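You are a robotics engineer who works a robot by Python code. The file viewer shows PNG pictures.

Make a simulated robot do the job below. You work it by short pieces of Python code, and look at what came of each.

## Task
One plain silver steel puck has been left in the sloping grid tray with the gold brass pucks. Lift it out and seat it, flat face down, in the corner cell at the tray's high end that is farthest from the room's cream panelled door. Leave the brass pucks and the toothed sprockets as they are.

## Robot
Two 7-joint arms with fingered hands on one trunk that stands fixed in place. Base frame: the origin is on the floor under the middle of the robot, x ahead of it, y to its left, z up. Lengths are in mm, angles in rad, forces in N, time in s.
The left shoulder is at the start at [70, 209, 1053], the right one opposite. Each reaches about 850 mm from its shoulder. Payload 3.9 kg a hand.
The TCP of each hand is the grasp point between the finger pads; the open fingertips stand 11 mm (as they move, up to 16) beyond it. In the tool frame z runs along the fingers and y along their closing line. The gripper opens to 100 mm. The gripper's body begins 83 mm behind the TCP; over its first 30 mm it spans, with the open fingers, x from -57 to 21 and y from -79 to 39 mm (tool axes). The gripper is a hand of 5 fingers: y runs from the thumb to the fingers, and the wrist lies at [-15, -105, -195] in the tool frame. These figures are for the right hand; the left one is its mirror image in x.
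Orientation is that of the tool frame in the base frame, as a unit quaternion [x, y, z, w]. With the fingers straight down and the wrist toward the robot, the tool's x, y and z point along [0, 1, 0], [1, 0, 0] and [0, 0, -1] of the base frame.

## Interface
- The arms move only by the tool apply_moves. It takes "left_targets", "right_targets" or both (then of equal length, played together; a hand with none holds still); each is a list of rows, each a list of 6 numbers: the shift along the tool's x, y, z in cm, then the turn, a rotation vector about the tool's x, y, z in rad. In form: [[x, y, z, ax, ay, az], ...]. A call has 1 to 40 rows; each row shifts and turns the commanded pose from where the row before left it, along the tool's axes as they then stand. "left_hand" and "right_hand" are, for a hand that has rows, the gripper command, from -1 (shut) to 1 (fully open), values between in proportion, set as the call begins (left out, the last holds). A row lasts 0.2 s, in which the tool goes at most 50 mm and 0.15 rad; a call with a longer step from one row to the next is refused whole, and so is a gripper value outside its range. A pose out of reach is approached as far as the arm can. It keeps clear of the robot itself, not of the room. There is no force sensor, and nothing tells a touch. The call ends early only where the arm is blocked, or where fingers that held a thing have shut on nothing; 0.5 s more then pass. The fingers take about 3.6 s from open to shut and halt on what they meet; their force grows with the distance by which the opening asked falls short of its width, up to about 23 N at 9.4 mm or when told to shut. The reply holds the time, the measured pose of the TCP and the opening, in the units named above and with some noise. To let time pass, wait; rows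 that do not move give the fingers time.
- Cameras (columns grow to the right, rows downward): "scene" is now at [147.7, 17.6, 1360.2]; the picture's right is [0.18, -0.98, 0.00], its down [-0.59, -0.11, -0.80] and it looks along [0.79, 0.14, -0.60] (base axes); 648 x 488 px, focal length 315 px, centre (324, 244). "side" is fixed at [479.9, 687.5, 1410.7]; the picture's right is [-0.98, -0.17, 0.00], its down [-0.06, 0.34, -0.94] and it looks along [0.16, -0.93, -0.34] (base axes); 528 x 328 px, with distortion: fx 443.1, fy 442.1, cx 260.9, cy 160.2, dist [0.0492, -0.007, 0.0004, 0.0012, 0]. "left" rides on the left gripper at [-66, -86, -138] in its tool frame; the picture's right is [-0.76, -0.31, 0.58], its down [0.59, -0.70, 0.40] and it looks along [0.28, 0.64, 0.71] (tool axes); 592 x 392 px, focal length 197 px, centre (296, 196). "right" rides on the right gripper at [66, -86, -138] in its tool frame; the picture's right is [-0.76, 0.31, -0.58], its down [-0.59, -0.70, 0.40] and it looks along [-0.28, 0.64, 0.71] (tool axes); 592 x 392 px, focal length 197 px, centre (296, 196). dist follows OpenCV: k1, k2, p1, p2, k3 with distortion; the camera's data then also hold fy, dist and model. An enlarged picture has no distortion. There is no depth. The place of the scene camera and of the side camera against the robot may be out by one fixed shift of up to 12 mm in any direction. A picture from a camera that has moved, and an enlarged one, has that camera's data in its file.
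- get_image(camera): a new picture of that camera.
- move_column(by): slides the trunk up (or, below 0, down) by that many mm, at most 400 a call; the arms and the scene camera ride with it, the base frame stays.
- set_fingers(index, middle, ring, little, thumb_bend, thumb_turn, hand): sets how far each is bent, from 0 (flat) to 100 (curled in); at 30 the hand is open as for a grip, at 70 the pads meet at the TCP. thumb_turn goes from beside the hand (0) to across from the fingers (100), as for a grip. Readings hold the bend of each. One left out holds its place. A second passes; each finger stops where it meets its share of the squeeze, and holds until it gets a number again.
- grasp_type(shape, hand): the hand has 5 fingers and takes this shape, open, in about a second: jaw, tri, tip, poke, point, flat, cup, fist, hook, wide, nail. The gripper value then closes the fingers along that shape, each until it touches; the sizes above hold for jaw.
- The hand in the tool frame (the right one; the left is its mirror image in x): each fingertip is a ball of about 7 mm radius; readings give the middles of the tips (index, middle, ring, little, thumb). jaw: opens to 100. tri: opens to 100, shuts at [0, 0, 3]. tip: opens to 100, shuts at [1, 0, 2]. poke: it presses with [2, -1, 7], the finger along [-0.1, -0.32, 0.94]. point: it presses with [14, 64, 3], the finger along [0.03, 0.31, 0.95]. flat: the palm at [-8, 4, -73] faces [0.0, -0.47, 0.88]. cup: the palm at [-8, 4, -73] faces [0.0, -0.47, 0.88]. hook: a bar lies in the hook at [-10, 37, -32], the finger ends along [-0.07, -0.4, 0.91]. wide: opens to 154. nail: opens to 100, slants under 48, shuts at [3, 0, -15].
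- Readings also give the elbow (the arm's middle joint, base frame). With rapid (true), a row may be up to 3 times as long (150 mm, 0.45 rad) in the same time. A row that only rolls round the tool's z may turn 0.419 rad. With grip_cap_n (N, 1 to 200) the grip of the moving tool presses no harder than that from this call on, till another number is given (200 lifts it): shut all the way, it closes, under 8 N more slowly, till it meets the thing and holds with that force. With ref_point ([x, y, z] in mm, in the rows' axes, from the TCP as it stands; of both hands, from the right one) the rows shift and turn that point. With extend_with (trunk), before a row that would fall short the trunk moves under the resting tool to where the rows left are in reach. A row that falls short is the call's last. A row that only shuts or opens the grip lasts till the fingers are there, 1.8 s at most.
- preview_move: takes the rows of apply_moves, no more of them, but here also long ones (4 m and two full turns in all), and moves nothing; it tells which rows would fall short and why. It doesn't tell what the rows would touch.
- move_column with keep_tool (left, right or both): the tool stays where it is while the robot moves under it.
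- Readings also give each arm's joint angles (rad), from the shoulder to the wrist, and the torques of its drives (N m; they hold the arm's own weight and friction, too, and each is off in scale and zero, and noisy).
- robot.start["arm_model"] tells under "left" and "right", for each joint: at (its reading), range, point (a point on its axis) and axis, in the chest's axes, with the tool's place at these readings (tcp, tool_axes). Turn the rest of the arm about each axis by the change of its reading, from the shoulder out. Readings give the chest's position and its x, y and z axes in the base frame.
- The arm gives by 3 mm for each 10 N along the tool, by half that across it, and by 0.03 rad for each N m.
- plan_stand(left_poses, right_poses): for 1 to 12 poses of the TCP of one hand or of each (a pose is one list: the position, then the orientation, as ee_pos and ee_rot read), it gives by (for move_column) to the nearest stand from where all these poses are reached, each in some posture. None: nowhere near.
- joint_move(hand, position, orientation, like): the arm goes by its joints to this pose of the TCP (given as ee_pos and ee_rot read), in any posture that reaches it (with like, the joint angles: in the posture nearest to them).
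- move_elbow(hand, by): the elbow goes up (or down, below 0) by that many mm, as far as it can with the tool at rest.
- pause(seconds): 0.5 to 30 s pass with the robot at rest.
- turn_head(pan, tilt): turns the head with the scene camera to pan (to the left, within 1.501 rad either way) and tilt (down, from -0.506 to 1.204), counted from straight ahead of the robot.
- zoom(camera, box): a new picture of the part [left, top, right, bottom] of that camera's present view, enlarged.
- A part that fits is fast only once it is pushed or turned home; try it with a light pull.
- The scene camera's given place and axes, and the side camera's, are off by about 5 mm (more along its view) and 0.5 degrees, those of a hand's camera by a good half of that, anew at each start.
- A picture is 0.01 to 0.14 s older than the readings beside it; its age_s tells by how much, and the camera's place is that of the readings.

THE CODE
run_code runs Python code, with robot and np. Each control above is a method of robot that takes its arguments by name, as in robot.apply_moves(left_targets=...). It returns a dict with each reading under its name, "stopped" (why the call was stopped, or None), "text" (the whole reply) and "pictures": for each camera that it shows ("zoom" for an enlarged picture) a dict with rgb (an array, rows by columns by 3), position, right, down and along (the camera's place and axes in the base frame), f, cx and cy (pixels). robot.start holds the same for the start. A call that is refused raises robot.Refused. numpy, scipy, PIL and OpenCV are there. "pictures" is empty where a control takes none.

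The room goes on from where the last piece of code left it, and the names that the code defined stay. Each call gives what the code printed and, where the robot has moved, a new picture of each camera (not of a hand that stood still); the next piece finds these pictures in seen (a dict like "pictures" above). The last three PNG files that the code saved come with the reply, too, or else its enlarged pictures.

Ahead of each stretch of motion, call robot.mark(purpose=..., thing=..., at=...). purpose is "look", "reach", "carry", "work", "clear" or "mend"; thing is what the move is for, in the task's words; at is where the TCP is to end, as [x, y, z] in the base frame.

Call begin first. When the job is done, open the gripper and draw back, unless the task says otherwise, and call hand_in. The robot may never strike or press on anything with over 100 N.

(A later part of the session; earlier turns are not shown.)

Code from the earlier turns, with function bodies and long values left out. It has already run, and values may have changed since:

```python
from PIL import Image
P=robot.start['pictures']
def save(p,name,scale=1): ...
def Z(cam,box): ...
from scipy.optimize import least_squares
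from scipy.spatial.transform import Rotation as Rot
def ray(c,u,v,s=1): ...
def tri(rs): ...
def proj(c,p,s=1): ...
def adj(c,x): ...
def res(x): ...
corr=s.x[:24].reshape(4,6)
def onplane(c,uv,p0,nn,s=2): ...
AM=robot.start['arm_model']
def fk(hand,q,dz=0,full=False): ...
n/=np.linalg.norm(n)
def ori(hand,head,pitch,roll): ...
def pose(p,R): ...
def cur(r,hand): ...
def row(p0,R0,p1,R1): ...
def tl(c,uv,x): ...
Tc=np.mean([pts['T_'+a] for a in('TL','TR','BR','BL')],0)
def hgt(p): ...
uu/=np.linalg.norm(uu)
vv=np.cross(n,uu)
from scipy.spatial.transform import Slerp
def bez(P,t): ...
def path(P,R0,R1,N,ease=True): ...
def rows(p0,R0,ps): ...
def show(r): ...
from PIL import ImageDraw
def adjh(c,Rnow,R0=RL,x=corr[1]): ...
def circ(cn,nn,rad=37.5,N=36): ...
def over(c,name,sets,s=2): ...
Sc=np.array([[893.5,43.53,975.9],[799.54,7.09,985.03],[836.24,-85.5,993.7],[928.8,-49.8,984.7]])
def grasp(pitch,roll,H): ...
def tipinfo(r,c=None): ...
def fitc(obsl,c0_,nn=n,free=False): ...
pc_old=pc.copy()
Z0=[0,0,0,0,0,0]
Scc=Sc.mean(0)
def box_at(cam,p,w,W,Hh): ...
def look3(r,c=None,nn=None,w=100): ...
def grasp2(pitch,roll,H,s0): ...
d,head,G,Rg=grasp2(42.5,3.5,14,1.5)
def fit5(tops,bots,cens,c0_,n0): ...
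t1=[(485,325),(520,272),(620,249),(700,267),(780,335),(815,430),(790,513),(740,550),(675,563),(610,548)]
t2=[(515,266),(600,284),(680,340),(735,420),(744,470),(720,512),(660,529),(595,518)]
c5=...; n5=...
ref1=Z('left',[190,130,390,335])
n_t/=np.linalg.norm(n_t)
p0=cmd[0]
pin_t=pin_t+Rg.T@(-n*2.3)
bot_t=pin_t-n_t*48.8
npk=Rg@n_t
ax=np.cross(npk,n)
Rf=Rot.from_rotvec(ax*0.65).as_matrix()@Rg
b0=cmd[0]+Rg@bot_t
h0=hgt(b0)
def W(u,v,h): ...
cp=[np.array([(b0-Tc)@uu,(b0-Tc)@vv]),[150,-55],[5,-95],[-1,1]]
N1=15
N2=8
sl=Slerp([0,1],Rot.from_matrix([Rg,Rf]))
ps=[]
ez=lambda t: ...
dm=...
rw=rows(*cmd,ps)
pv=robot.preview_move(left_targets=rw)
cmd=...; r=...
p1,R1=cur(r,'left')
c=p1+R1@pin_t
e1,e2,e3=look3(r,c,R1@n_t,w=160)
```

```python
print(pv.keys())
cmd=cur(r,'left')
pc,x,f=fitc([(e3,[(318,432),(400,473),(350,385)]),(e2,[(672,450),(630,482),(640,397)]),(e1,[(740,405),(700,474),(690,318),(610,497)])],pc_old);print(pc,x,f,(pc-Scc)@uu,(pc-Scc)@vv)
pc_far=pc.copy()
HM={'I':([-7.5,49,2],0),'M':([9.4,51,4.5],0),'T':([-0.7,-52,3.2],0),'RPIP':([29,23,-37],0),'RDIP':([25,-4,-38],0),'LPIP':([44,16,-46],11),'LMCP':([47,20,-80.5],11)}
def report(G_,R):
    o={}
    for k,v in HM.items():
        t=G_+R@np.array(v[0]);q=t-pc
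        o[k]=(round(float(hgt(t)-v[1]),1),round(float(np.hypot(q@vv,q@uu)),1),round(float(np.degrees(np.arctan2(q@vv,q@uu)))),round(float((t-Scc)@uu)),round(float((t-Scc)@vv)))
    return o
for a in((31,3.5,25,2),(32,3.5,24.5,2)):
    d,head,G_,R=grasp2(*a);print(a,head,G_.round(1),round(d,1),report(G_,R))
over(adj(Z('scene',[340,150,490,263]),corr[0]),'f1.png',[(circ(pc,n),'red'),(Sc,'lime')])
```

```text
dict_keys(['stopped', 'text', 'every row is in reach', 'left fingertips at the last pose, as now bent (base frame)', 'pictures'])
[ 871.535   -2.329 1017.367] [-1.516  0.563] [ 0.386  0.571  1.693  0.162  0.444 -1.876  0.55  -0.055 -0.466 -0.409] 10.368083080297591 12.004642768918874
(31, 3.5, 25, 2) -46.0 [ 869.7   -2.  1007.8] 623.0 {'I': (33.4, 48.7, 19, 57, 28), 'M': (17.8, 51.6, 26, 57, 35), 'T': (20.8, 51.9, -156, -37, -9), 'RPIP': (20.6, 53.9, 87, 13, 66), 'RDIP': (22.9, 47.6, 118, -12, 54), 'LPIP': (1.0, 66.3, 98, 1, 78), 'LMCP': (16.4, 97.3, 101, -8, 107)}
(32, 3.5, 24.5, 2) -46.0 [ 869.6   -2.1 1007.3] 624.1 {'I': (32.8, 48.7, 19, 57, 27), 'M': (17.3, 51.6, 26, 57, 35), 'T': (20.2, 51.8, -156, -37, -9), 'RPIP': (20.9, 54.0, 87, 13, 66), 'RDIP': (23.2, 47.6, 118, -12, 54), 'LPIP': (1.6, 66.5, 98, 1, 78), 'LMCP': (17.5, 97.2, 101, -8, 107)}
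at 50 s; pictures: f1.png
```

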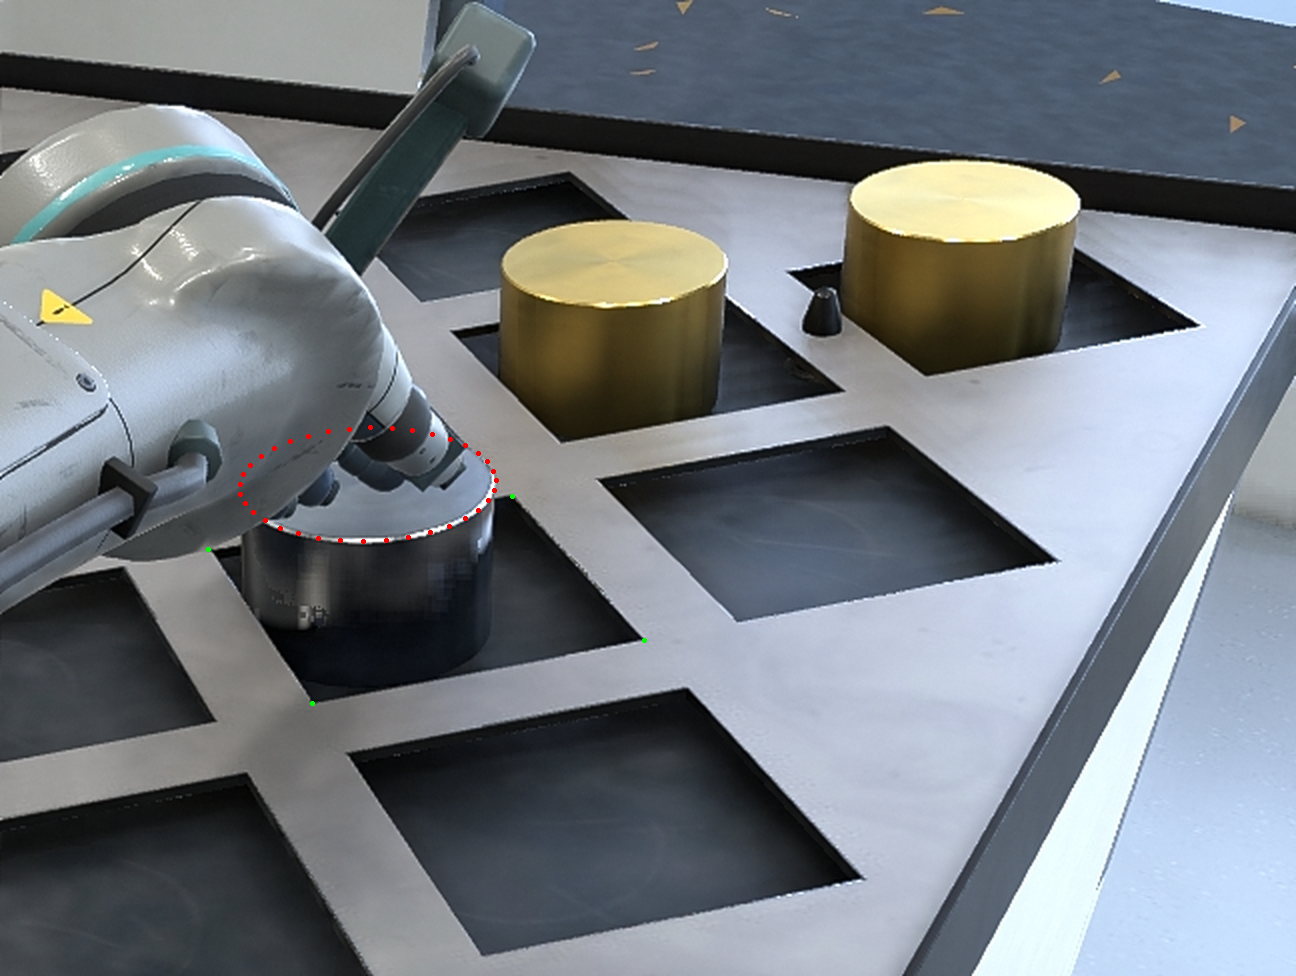

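```python
def ydir(R):
    y=R[:,1]-n*(R[:,1]@n);return y/np.linalg.norm(y)
def hdir(R):
    h=np.cross(R[:,1],n);return h/np.linalg.norm(h)
pc=pc_far
d,head,GA,RA=grasp2(33,3.5,25.5,1.5);GA=GA-ydir(RA)*2.5
pc=pc_far-uu*22.3
d,head,G,Rg=grasp2(42.5,3.5,14.5,0.3);GB=G-ydir(Rg)*10
robot.mark(purpose='mend',thing='silver steel puck',at=[float(v) for v in G])
upA=GA+n*34-hdir(RA)*5
ps1=path([cmd[0],upA],cmd[1],RA,8)
ps2=path([upA,GA+n*4-hdir(RA)*5,GA],RA,RA,6)+path([GA,GB],RA,Rg,9)
pv=robot.preview_move(left_targets=rows(*cmd,ps1+ps2));print(d,pv['text'])
if pv['text'].startswith('every row'):
    r=robot.apply_moves(left_targets=rows(*cmd,ps1),left_hand=0.8);show(r);cmd=ps1[-1]
    if r['left_width']<86:
        r=robot.pause(seconds=1.0);show(r)
    print(cmd[0]);tipinfo(r,pc_far)
    ft=np.array(r['left_fingertips'])
    if min(ft[0,1],ft[1,1])>48 and ft[4,1]<-48 and np.linalg.norm(np.array(r['left_ee_pos'])-cmd[0])<3.5:
        r=robot.apply_moves(left_targets=rows(*cmd,ps2));show(r);cmd=ps2[-1]
print(cmd[0]);tipinfo(r);e1,e2,e3=look3(r)
```

```text
622.1922277692446 every row is in reach
left fingertips at the last pose, as now bent (base frame): [[860.0, -16.0, 1000.0], [846.0, -14.0, 986.0], [803.0, 8.0, 1004.0], [795.0, 17.0, 1002.0], [839.0, -27.0, 995.0]]
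t 53.1
stopped None
left_ee_pos [869.8, 5.1, 1038.7]
left_ee_rot [0.331, 0.801, -0.22, 0.447]
left_width 91.0
left_bend [34.0, 34.0, 93.0, 96.0, 33.0, 98.0]
left_fingertips [[-9.3, 51.1, 1.3], [9.2, 51.8, 4.0], [23.9, -16.2, -40.7], [33.1, -16.1, -49.1], [-0.4, -52.8, 2.9]]
left_joint angles [1.78, -0.108, 0.565, 0.442, -1.044, -0.401, 2.054]
left_joint torques [22.28, 0.27, 1.47, -6.08, -0.3, 0.91, -0.08]
left_elbow [353.4, 160.7, 1160.9]
chest position [0.2, -1.0, 1128.4]
[ 866.538    3.572 1042.112]
I h 66.6 rad 51.9 ang 21.2
M h 49.7 rad 54.1 ang 29.6
R h 57.7 rad 54.8 ang 127.8
L h 54.6 rad 66.4 ang 124.7
T h 52.1 rad 51.4 ang -161.3
[ 866.538    3.572 1042.112]
I h 66.6 rad 73.1 ang 14.9
M h 49.7 rad 74.3 ang 21.0
R h 57.7 rad 44.7 ang 104.6
L h 54.6 rad 56.7 ang 105.8
T h 52.1 rad 31.1 ang -148.1
at 53 s; pictures: scene, left, side, e1.png, e2.png, e3.png
```

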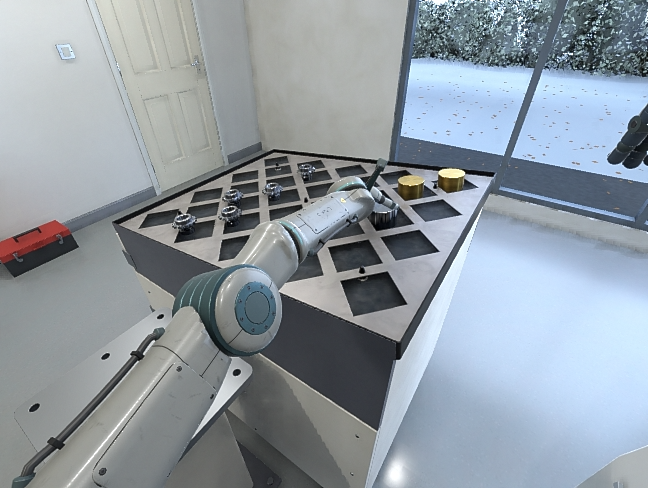

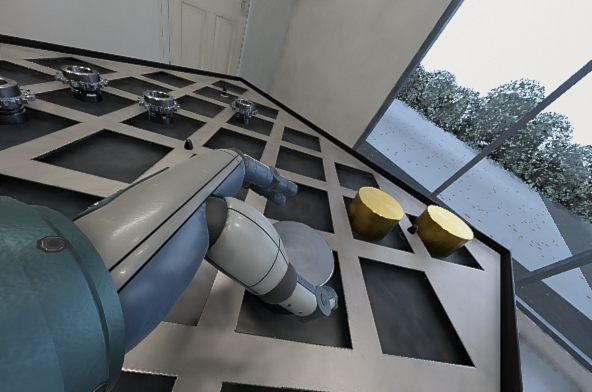

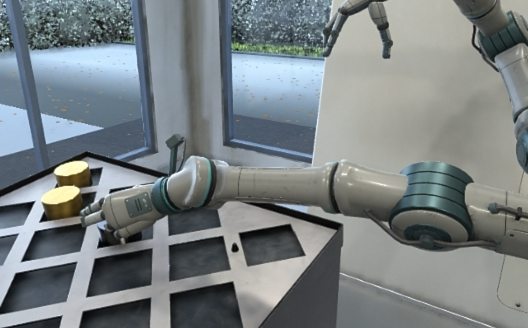

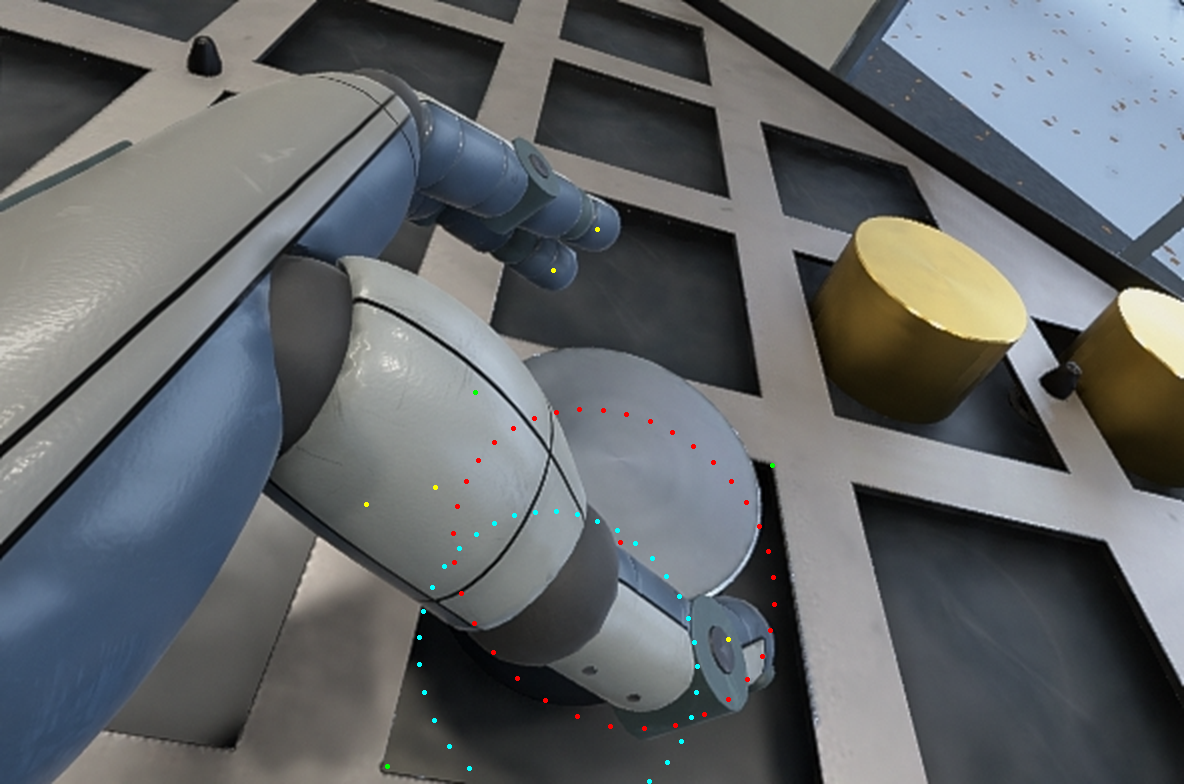

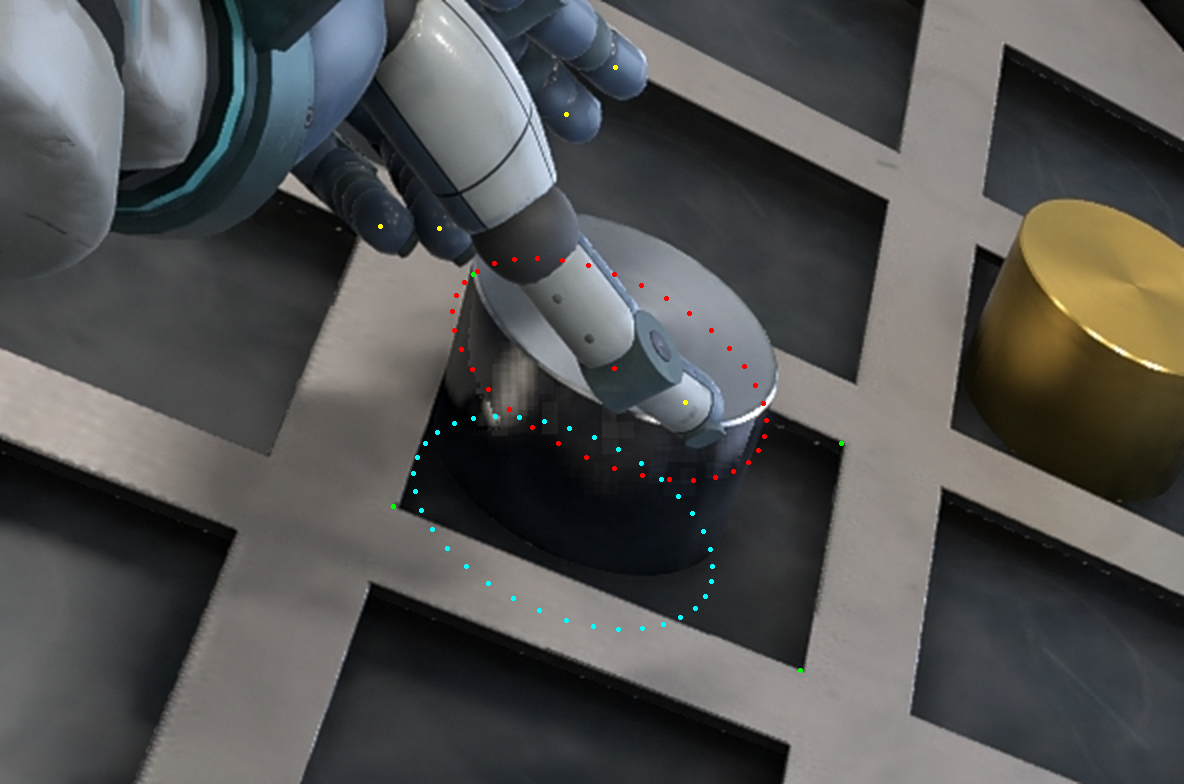

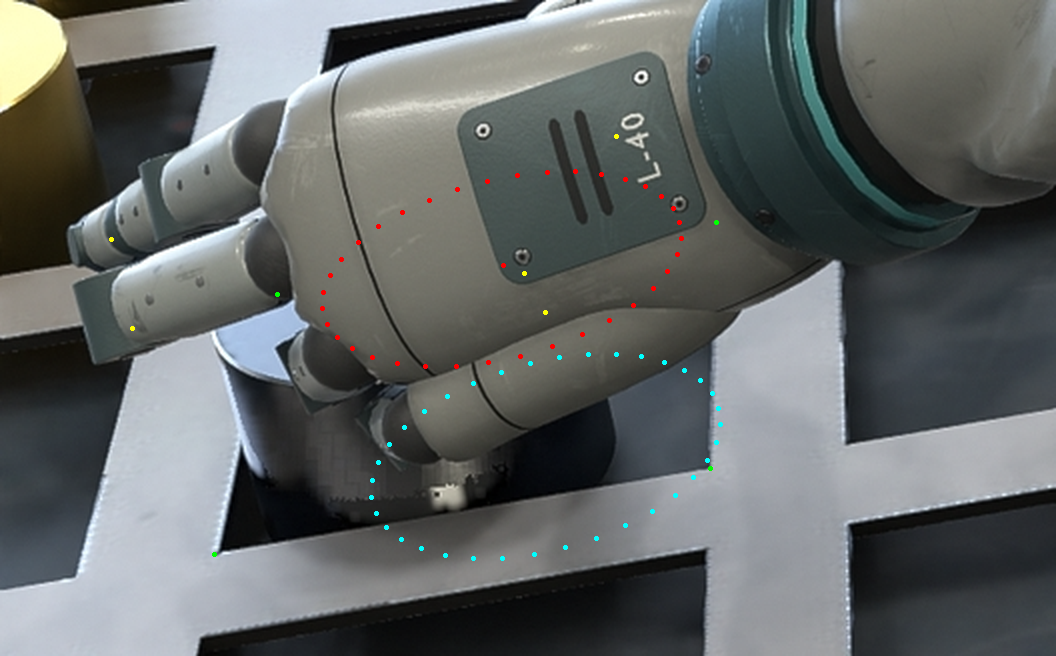

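```python
p1,R1=cur(r,'left');T_,R_=fk('left',r['left_joint angles'],75.3);print(p1,T_,Rot.from_matrix(R1@RA.T).as_rotvec(),Rot.from_matrix(R_@RA.T).as_rotvec())
cmd=(0.6*p1+0.4*T_,R1)
ps2=path([cmd[0],GA+n*8-hdir(RA)*5,GA],cmd[1],RA,6)+path([GA,GB],RA,Rg,9)
r=robot.apply_moves(left_targets=rows(*cmd,ps2));show(r);cmd=ps2[-1]
print(cmd[0],fk('left',r['left_joint angles'],75.3)[0]);tipinfo(r);e1,e2,e3=look3(r)
```

```text
[ 869.8    5.1 1038.7] [ 869.58     5.631 1038.902] [0.    0.002 0.001] [ 0.002  0.002 -0.001]
t 56.6
stopped None
left_ee_pos [844.6, -13.3, 1004.4]
left_ee_rot [0.377, 0.818, -0.2, 0.384]
left_width 89.5
left_bend [34.0, 36.0, 93.0, 96.0, 33.0, 98.0]
left_fingertips [[-8.3, 52.0, 1.8], [9.4, 48.8, 4.4], [23.9, -16.2, -40.7], [33.1, -16.1, -49.1], [-0.4, -52.8, 2.9]]
left_joint angles [1.827, -0.113, 0.55, 0.567, -1.031, -0.454, 1.998]
left_joint torques [15.37, -5.43, 3.29, -0.53, 0.9, 0.68, -0.34]
left_elbow [351.3, 161.7, 1175.6]
chest position [0.4, 0.9, 1127.0]
[ 841.88   -18.651 1000.595] [ 845.688  -14.326 1006.726]
I h 27.9 rad 46.7 ang 12.7
M h 12.8 rad 44.8 ang 25.2
R h 27.2 rad 53.4 ang 132.2
L h 26.0 rad 64.9 ang 127.6
T h 13.4 rad 57.5 ang -162.0
at 57 s; pictures: scene, left, side, e1.png, e2.png, e3.png
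```

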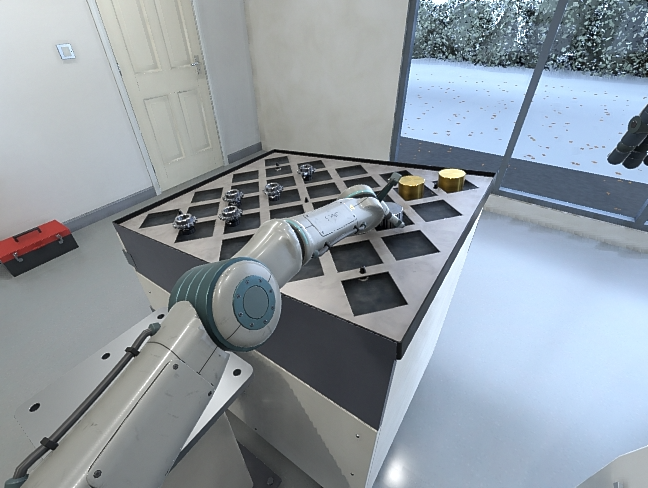

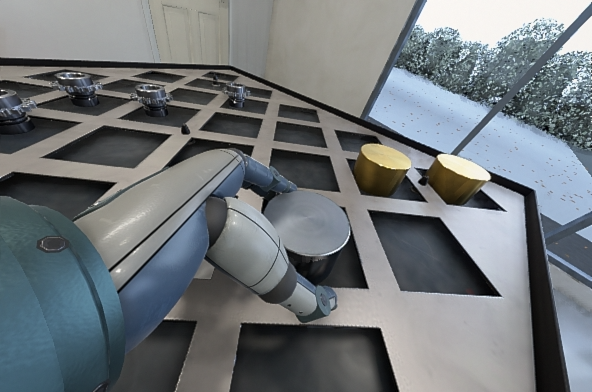

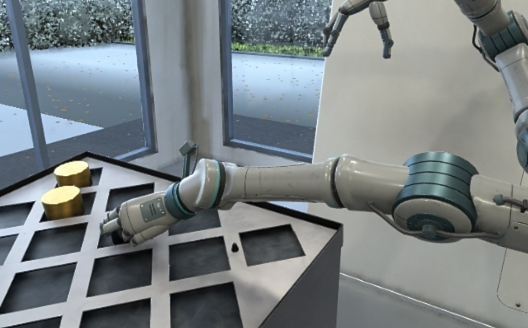

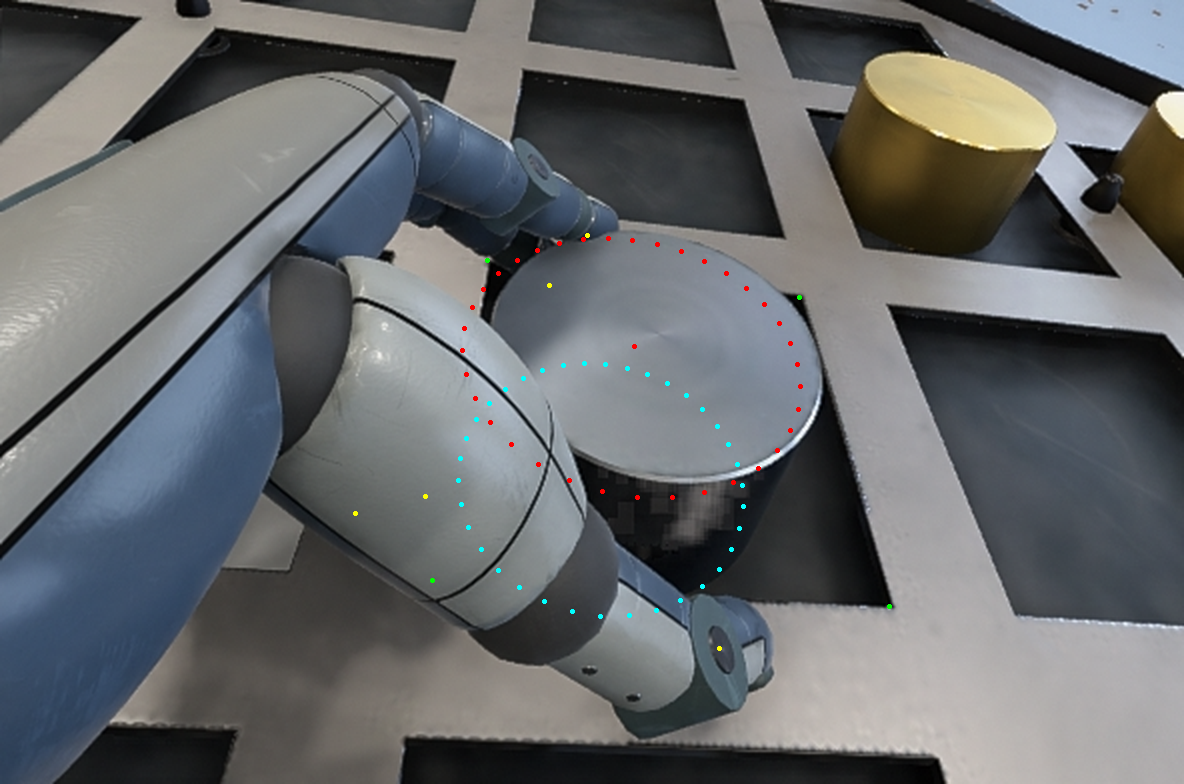

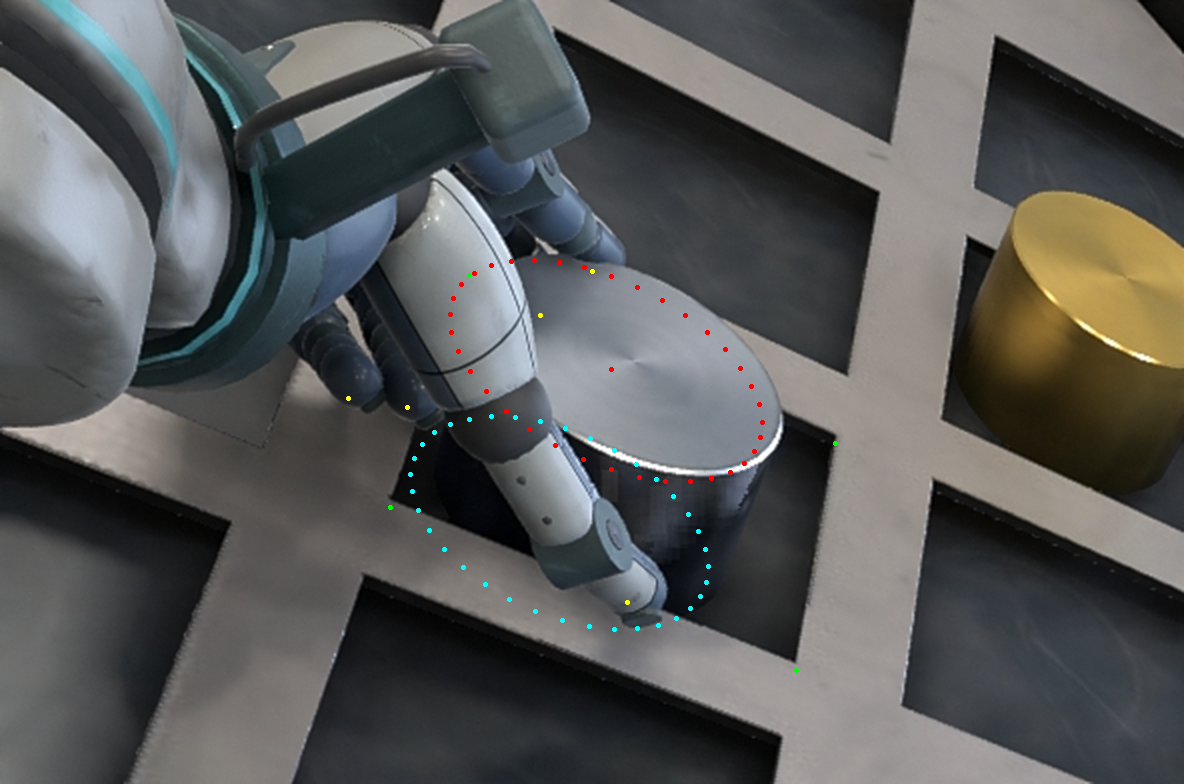

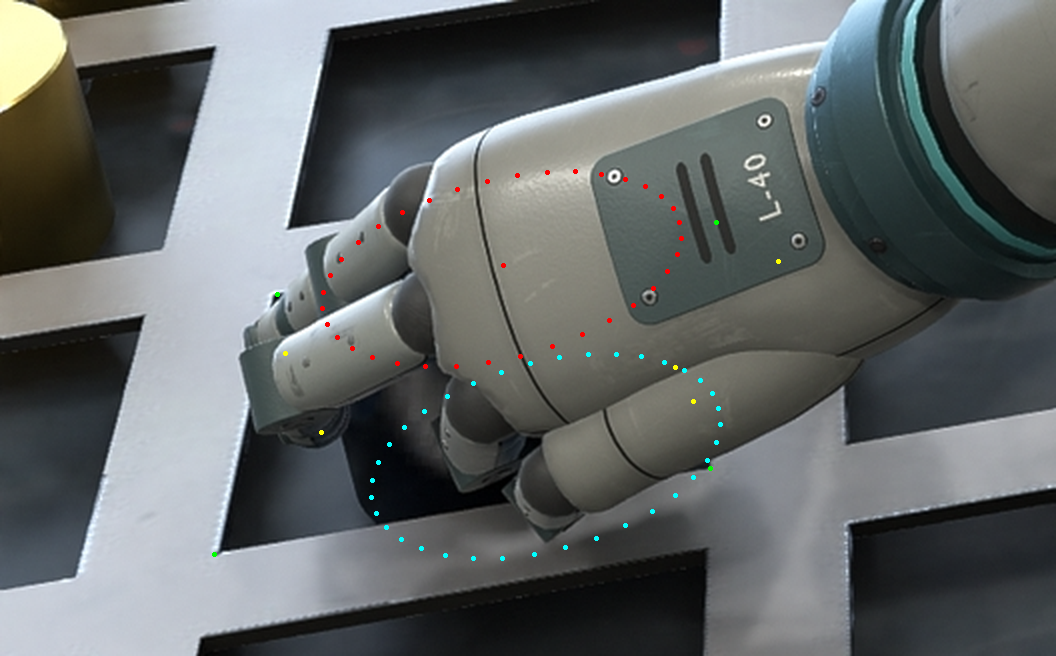

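```python
free=[([2.822,0.473,0.614,1.374,-0.471,-1.351,0.853],[12.7,-2.3,4.17,-5.57,-0.28,0.61,-0.05]),
([2.129,-0.173,0.12,0.815,-0.487,-0.208,1.887],[20.57,1.32,-0.47,-7.2,-0.07,1.06,-0.15]),
([1.857,-0.215,0.166,0.414,-0.494,-0.339,1.782],[21.85,0.61,-0.17,-7.06,-0.16,1.09,-0.09]),
([1.97,-0.213,0.176,0.506,-0.471,-0.36,1.782],[21.71,2.13,0.13,-7.11,-0.17,0.92,-0.13]),
([1.855,-0.206,0.204,0.401,-0.466,-0.377,1.7],[22.22,0.61,-0.06,-7.27,-0.18,1.13,-0.05]),
([2.101,-0.265,0.072,0.766,-0.468,-0.225,1.84],[20.44,2.55,-0.77,-7.05,-0.11,0.9,-0.12]),
([1.986,-0.363,-0.14,0.798,-0.504,-0.058,1.99],[21.03,2.32,-1.37,-6.22,0.0,0.66,-0.14]),
([1.738,-0.188,0.403,0.305,-0.51,-0.485,1.386],[21.91,0.03,0.77,-6.71,-0.14,1.04,-0.08]),
([1.906,-0.164,0.34,0.495,-0.46,-0.534,1.682],[21.65,1.3,0.62,-7.13,-0.22,0.9,-0.08]),
([1.792,-0.183,0.323,0.461,-0.585,-0.436,1.751],[21.58,1.26,0.78,-6.86,-0.12,0.83,-0.14]),
([1.848,-0.084,0.689,0.515,-0.976,-0.571,1.874],[21.88,0.5,1.95,-5.51,-0.14,0.89,-0.06]),
([1.78,-0.108,0.565,0.442,-1.044,-0.401,2.054],[22.28,0.27,1.47,-6.08,-0.3,0.91,-0.08])]
def axes(q):
    M=AM['left'];R=np.eye(3);o=[]
    for i in range(7):
        a=np.array(M['axis'][i]);o.append(R@a);R=R@Rot.from_rotvec(a*(q[i]-M['at'][i])).as_matrix()
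    return np.array(o)
def Jp(q,p,k=7):
    T,R,ps=fk('left',q,full=True);A=axes(q);Jm=np.cross(A,(p-ps)/1000);Jm[k:]=0;return Jm
def reg(q):
    T,R,ps=fk('left',q,full=True);z=np.array([0,0,9.81])
    return np.c_[Jp(q,ps[3],3)@z,Jp(q,ps[5],5)@z,Jp(q,T+R@[15,-60,-135])@z,np.eye(7)]
A=np.vstack([reg(q) for q,t in free]);b=np.concatenate([t for q,t in free]);sg=np.array([.4,.6,.3,.3,.08,.08,.05]);w=np.tile(1/sg,len(free))
Ar=np.vstack([A*w[:,None],np.c_[np.zeros((7,3)),np.diag(0.7/sg)]]);gm=np.linalg.lstsq(Ar,np.r_[b*w,np.zeros(7)],rcond=None)[0]
print(gm,(A@gm-b).reshape(-1,7).std(0))
def force(q,t,pt=(0,0,3),v=True):
    T,R=fk('left',q);Jm=Jp(q,T+R@np.array(pt,float));dt=np.array(t)-reg(q)@gm
    F=np.linalg.lstsq(np.vstack([-Jm/sg[:,None],np.eye(3)/30]),np.r_[dt/sg,0,0,0],rcond=None)[0]
    if v:print('ext force on hand u,v,n',np.array([F@uu,F@vv,F@n]).round(1),'resid',((dt+Jm@F)/sg).round(1))
    return F
for pt in((9.4,42,4.4),(25,0,-30),(50,16,-40),(9,38,-15)): force(r['left_joint angles'],r['left_joint torques'],pt)
print('held');force([1.897,-0.168,0.349,0.518,-0.545,-0.492,1.738],[35.23,2.02,2.29,-14.03,0.02,4.34,0.56])
force([1.824,-0.18,0.344,0.459,-0.56,-0.475,1.735],[35.81,2.82,1.75,-13.74,-0.09,4.22,0.53])
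print('tri closed');force([1.782,-0.178,0.344,0.442,-0.574,-0.45,1.728],[21.47,-2.94,1.91,-5.53,0.14,1.13,-0.33])
print('att2');force([1.915,-0.201,0.222,0.44,-0.445,-0.403,1.691],[36.38,3.13,0.99,-15.09,-0.08,4.51,0.51])
print('att3');force([1.721,-0.195,0.417,0.272,-0.503,-0.501,1.37],[28.16,3.67,0.03,-10.45,-0.64,1.97,0.19])
c5,n5,rms=fit5([(e1,[(492,310),(540,250),(630,231),(740,262),(823,385),(780,460),(690,483),(590,460)]),(e2,[(550,254),(680,290),(783,425),(715,476),(600,448)])],[],[(e1,(659,335)),(e2,(634,360))],pc,n)
print(c5,hgt(c5),np.degrees([n5@uu,n5@vv]),rms,(c5-Scc)@uu,(c5-Scc)@vv)
```

```text
[ 3.182 -0.056  1.924  0.855 -0.309 -0.233  0.264  0.037  0.064 -0.094] [0.186 0.538 0.24  0.181 0.05  0.08  0.035]
ext force on hand u,v,n [7.3 3.2 7.9] resid [-0.1 -0.  -1.4 -1.3  2.4  0.2 -3.6]
ext force on hand u,v,n [9.3 2.4 8.1] resid [-0.3  0.1 -1.2 -1.3  2.9  0.9 -5.3]
ext force on hand u,v,n [5.4 2.3 8.4] resid [  0.   -3.    0.5   1.5   1.7   0.  -11.3]
ext force on hand u,v,n [7.4 3.3 8.1] resid [ 0.   0.  -1.4 -1.2  2.6 -0.  -4.3]
held
ext force on hand u,v,n [ -2.6   6.8 -15.3] resid [ 2.5  1.8 -1.4  4.5  0.2  1.3  0.5]
ext force on hand u,v,n [ -3.1   5.6 -15.4] resid [ 3.2  2.4 -1.3  5.7 -0.3  1.7  0. ]
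tri closed
ext force on hand u,v,n [5.8 1.4 0.4] resid [ 0.1 -0.1 -0.8  0.  -0.8  1.1 -3.1]
att2
ext force on hand u,v,n [ -1.8   4.7 -16.8] resid [ 2.8  1.7 -0.2  5.1 -1.4  2.  -1.1]
att3
ext force on hand u,v,n [-3.2 -2.4 -7.3] resid [ 1.5 -1.3 -0.3  1.9 -2.2 -0.1  1.4]
[ 853.92   -13.881 1023.573] 38.45728092350534 [ 0.642 -0.974] 1.605375957221943 -10.696986531344159 7.200938237961828
at 57 s; pictures: none, as the robot has not moved
```

```python
p1,R1=cur(r,'left');tp=p1+np.array(r['left_fingertips'])@R1.T
pc,x,f=fitc([(e1,[(492,310),(540,250),(630,231),(740,262),(823,385),(780,460),(690,483),(590,460)]),(e2,[(550,254),(680,290),(783,425),(715,476),(600,448)])],pc);print(pc,x,f,(pc-Scc)@uu,(pc-Scc)@vv)
tipinfo(r)
f1=adjh(Z('left',[225,165,324,231]),R1);f2=adj(Z('side',box_at(P['side'],tp[1]-uu*20,88,528,328)),corr[3])
for cam in(f1,f2): cam['rgb']=(255*(np.asarray(cam['rgb'])/255.)**0.55).astype(np.uint8)
over(f1,'f1.png',[(circ(pc,n),'red'),(tp,'yellow')]);over(f2,'f2.png',[(circ(pc,n),'red'),(tp,'yellow')])
```

```text
[ 858.004  -13.251 1019.329] [ 5.635 -5.339] [ 0.184 -0.088 -0.903 -0.51   1.216  2.061  1.57   0.985  1.809  2.282
 -0.48  -0.958 -1.516] -6.29649390733597 6.6656638266003
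I h 27.9 rad 42.9 ang 21.4
M h 12.8 rad 42.6 ang 34.9
R h 27.2 rad 61.2 ang 132.8
L h 26.0 rad 72.6 ang 128.5
T h 13.4 rad 61.6 ang -168.4
at 57 s; pictures: f1.png, f2.png
```

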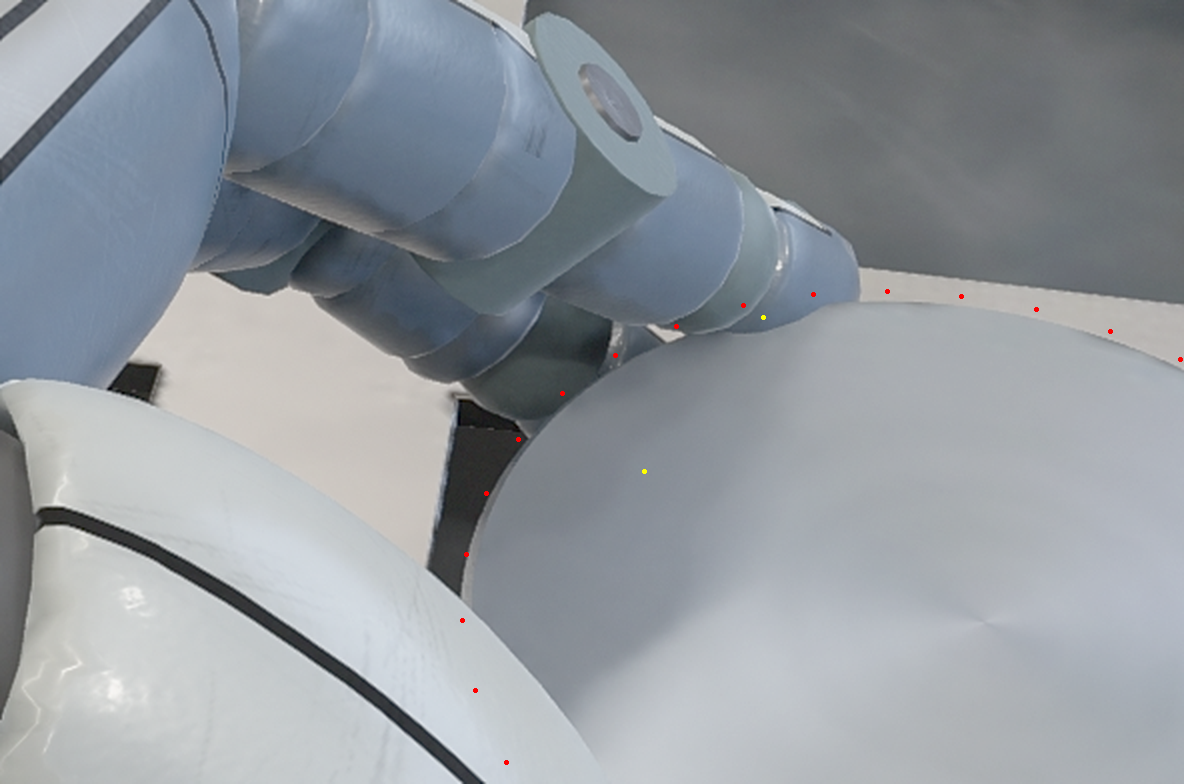

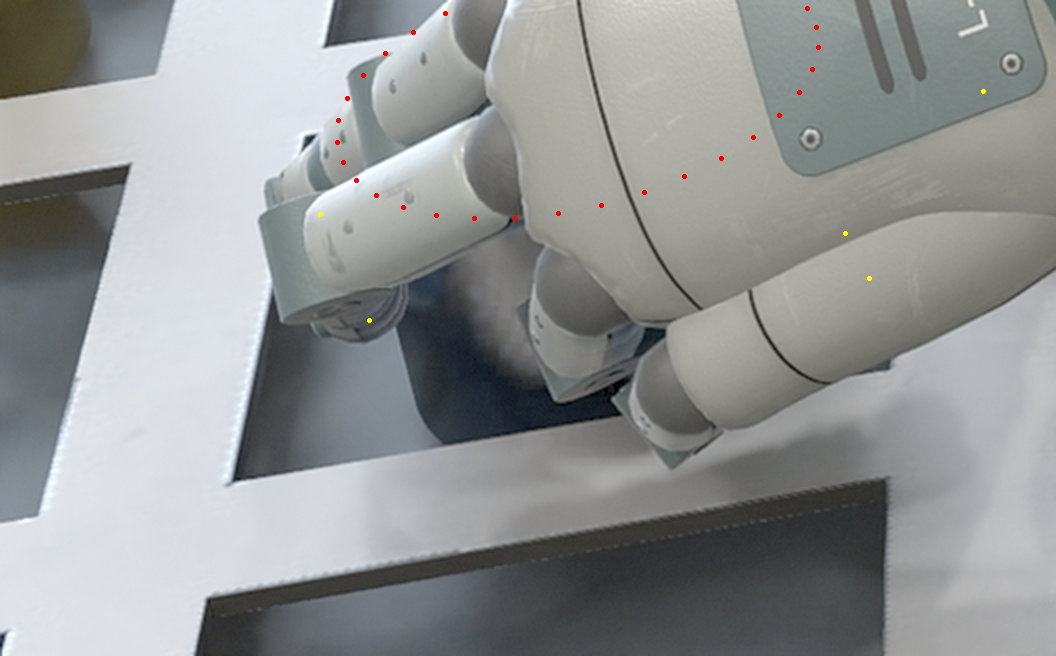

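```python
pc=pc-uu*5.5-vv*0.8
d,head,G,Rg2=grasp2(41.5,3.5,15,0.3);print(d)
pB=cmd[0]-uu*6+n*2
ps=path([cmd[0],pB],cmd[1],cmd[1],3)+path([pB,G+n*1,G],cmd[1],Rg2,5);Rg=Rg2
r=robot.apply_moves(left_targets=rows(*cmd,ps));show(r);cmd=ps[-1]
force(r['left_joint angles'],r['left_joint torques'])
print(cmd[0],fk('left',r['left_joint angles'],75.3)[0]);tipinfo(r);e1,e2,e3=look3(r)
```

```text
624.3433480691707
t 58.7
stopped None
left_ee_pos [853.1, -17.0, 999.5]
left_ee_rot [0.374, 0.817, -0.208, 0.386]
left_width 88.9
left_bend [37.0, 34.0, 93.0, 96.0, 33.0, 98.0]
left_fingertips [[-8.0, 47.9, 1.2], [8.6, 52.6, 3.2], [23.9, -16.2, -40.7], [33.1, -16.1, -49.1], [-0.4, -52.8, 2.9]]
left_joint angles [1.738, -0.136, 0.621, 0.421, -0.974, -0.492, 1.881]
left_joint torques [21.92, -1.61, 2.73, -5.33, -0.02, 1.38, -0.19]
left_elbow [351.6, 154.7, 1152.0]
chest position [-0.5, 0.5, 1128.0]
ext force on hand u,v,n [1.2 3.  0.1] resid [-0.5  0.5  0.5 -0.6 -0.2  0.6 -2.2]
[ 852.001  -17.979 1000.501] [ 852.063  -16.955 1000.659]
I h 22.3 rad 49.4 ang 11.3
M h 8.9 rad 54.7 ang 21.9
R h 22.1 rad 49.2 ang 126.0
L h 20.7 rad 61.0 ang 122.2
T h 9.3 rad 51.1 ang -159.7
at 59 s; pictures: scene, left, side, e1.png, e2.png, e3.png
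```

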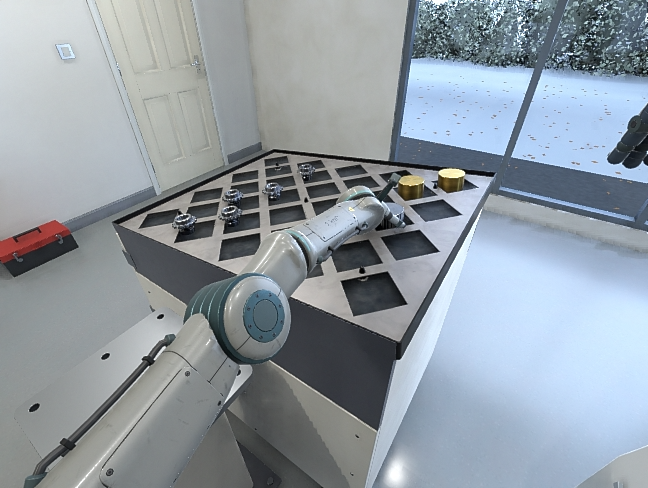

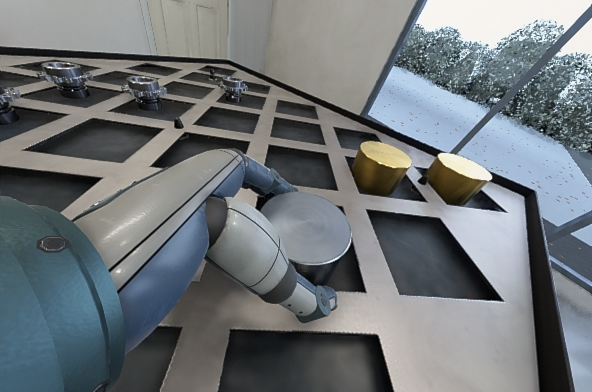

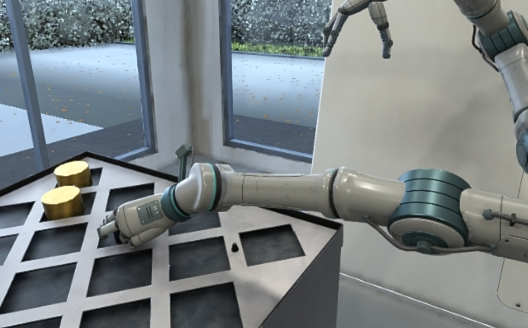

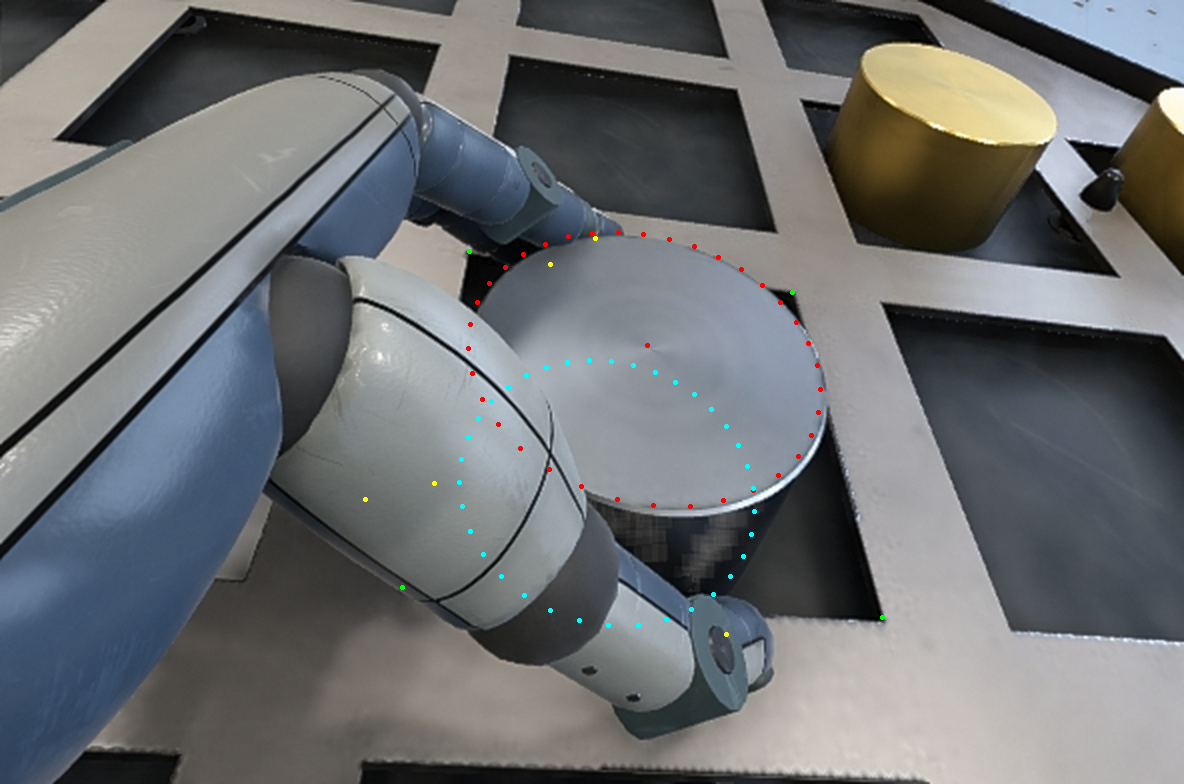

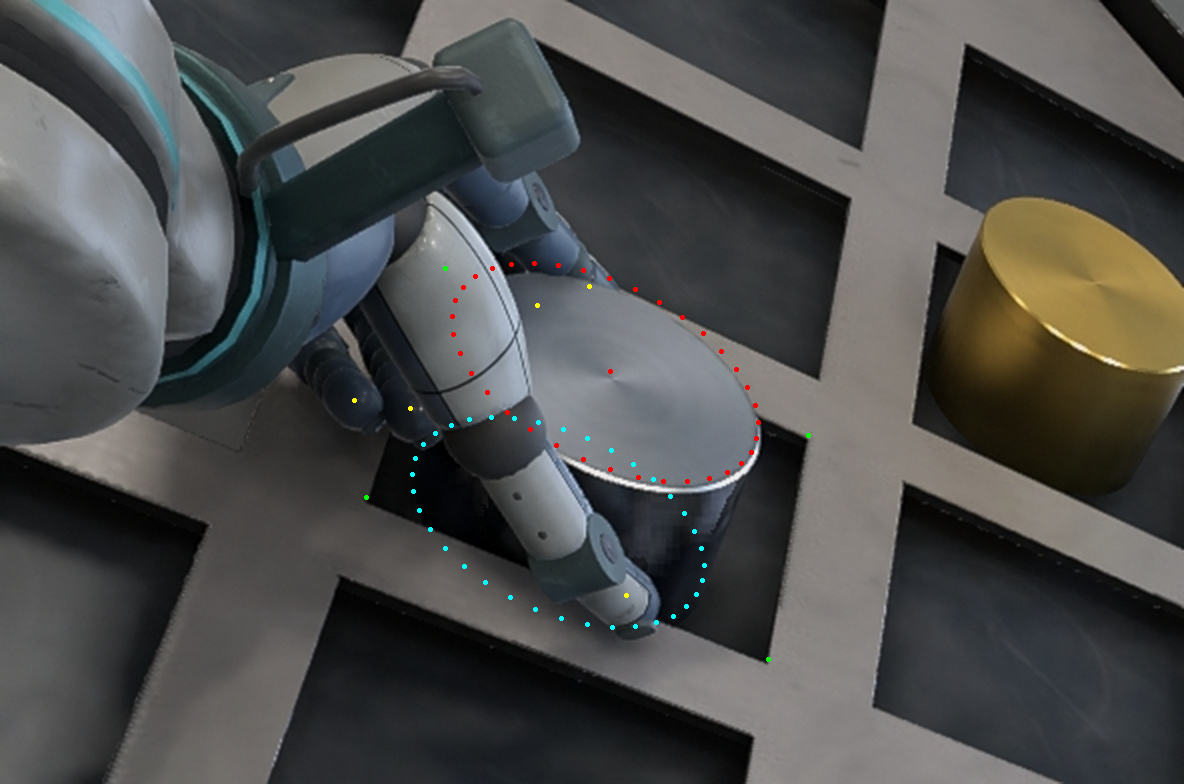

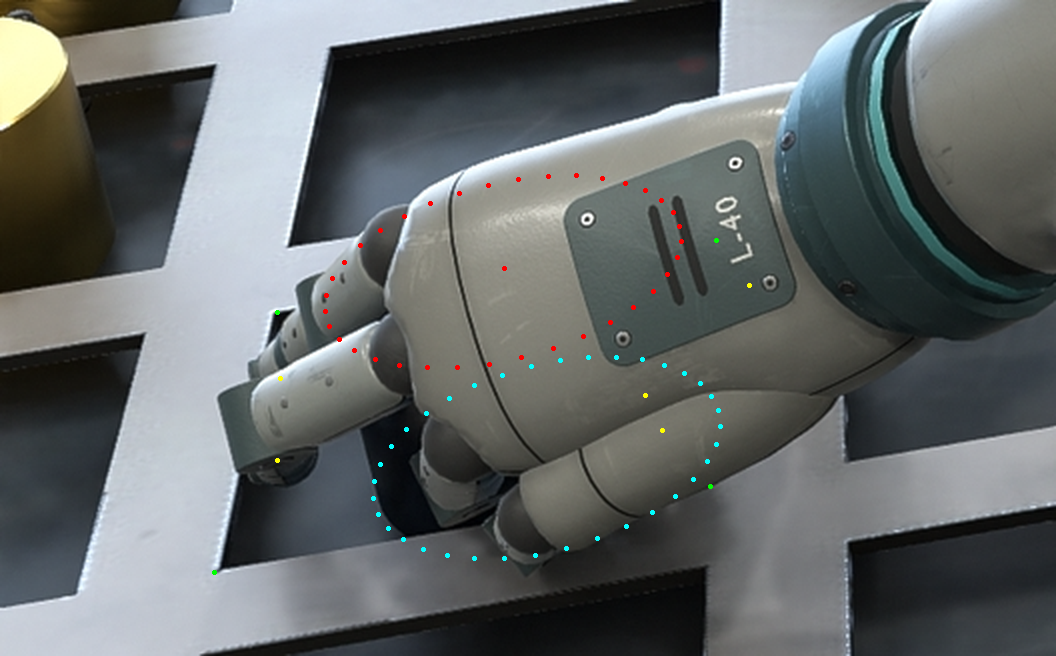

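```python
log=[]
def rec(tag):
    F=force(r['left_joint angles'],r['left_joint torques'],v=False);ft=np.array(r['left_fingertips'])
    print(tag,'t',r['t'],r['stopped'],'F uvn',np.array([F@uu,F@vv,F@n]).round(1),'err',(np.array(r['left_ee_pos'])-cmd[0]).round(1),'w',r['left_width'],ft[[0,1,4]].tolist(),r['left_bend'])
    log.append((tag,Z('left',[215,160,380,325])))
r=robot.apply_moves(left_targets=[Z0]*6,left_hand=-1);rec('closed')
yd=ydir(Rg)
for k in (5,10):
    ps=path([cmd[0],G-yd*k],Rg,Rg,2)+[(G-yd*k,Rg)]
    r=robot.apply_moves(left_targets=rows(*cmd,ps));cmd=ps[-1];rec('pull%d'%k)
def strip(items,name):
    ims=[Image.fromarray(np.asarray(c['rgb']).astype(np.uint8)).crop((100,0,492,392)).resize((588,588),Image.LANCZOS) for t,c in items]
    o=Image.new('RGB',(588*len(ims),588))
    for i,im in enumerate(ims):o.paste(im,(588*i,0))
    d=ImageDraw.Draw(o)
    for y in range(0,588,50):d.line([0,y,o.width,y],fill=(255,0,0),width=1)
    o.save(name)
strip(log,'s.png')
```

```text
closed t 61.2 None F uvn [ 2.9 -0.3  0.9] err [-0.2  0.2 -1.5] w 70.4 [[-10.2, 46.5, 3.4], [9.1, 40.5, 3.6], [-1.3, -42.0, 3.2]] [39.0, 43.0, 100.0, 100.0, 44.0, 99.0]
pull5 t 62.0 None F uvn [14.2 -4.8  1.5] err [ 1.7  2.8 -2.5] w 71.1 [[-10.4, 48.2, 2.2], [7.9, 41.8, 3.5], [-1.2, -41.1, 2.9]] [37.0, 42.0, 100.0, 100.0, 45.0, 99.0]
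pull10 t 62.7 None F uvn [15.7 -1.6  1.6] err [ 5.7  5.5 -2.4] w 72.4 [[-8.7, 49.4, 1.9], [8.1, 44.3, 4.5], [-1.2, -39.5, 3.3]] [36.0, 41.0, 100.0, 100.0, 45.0, 99.0]
at 63 s; pictures: scene, right, left, side, s.png
```

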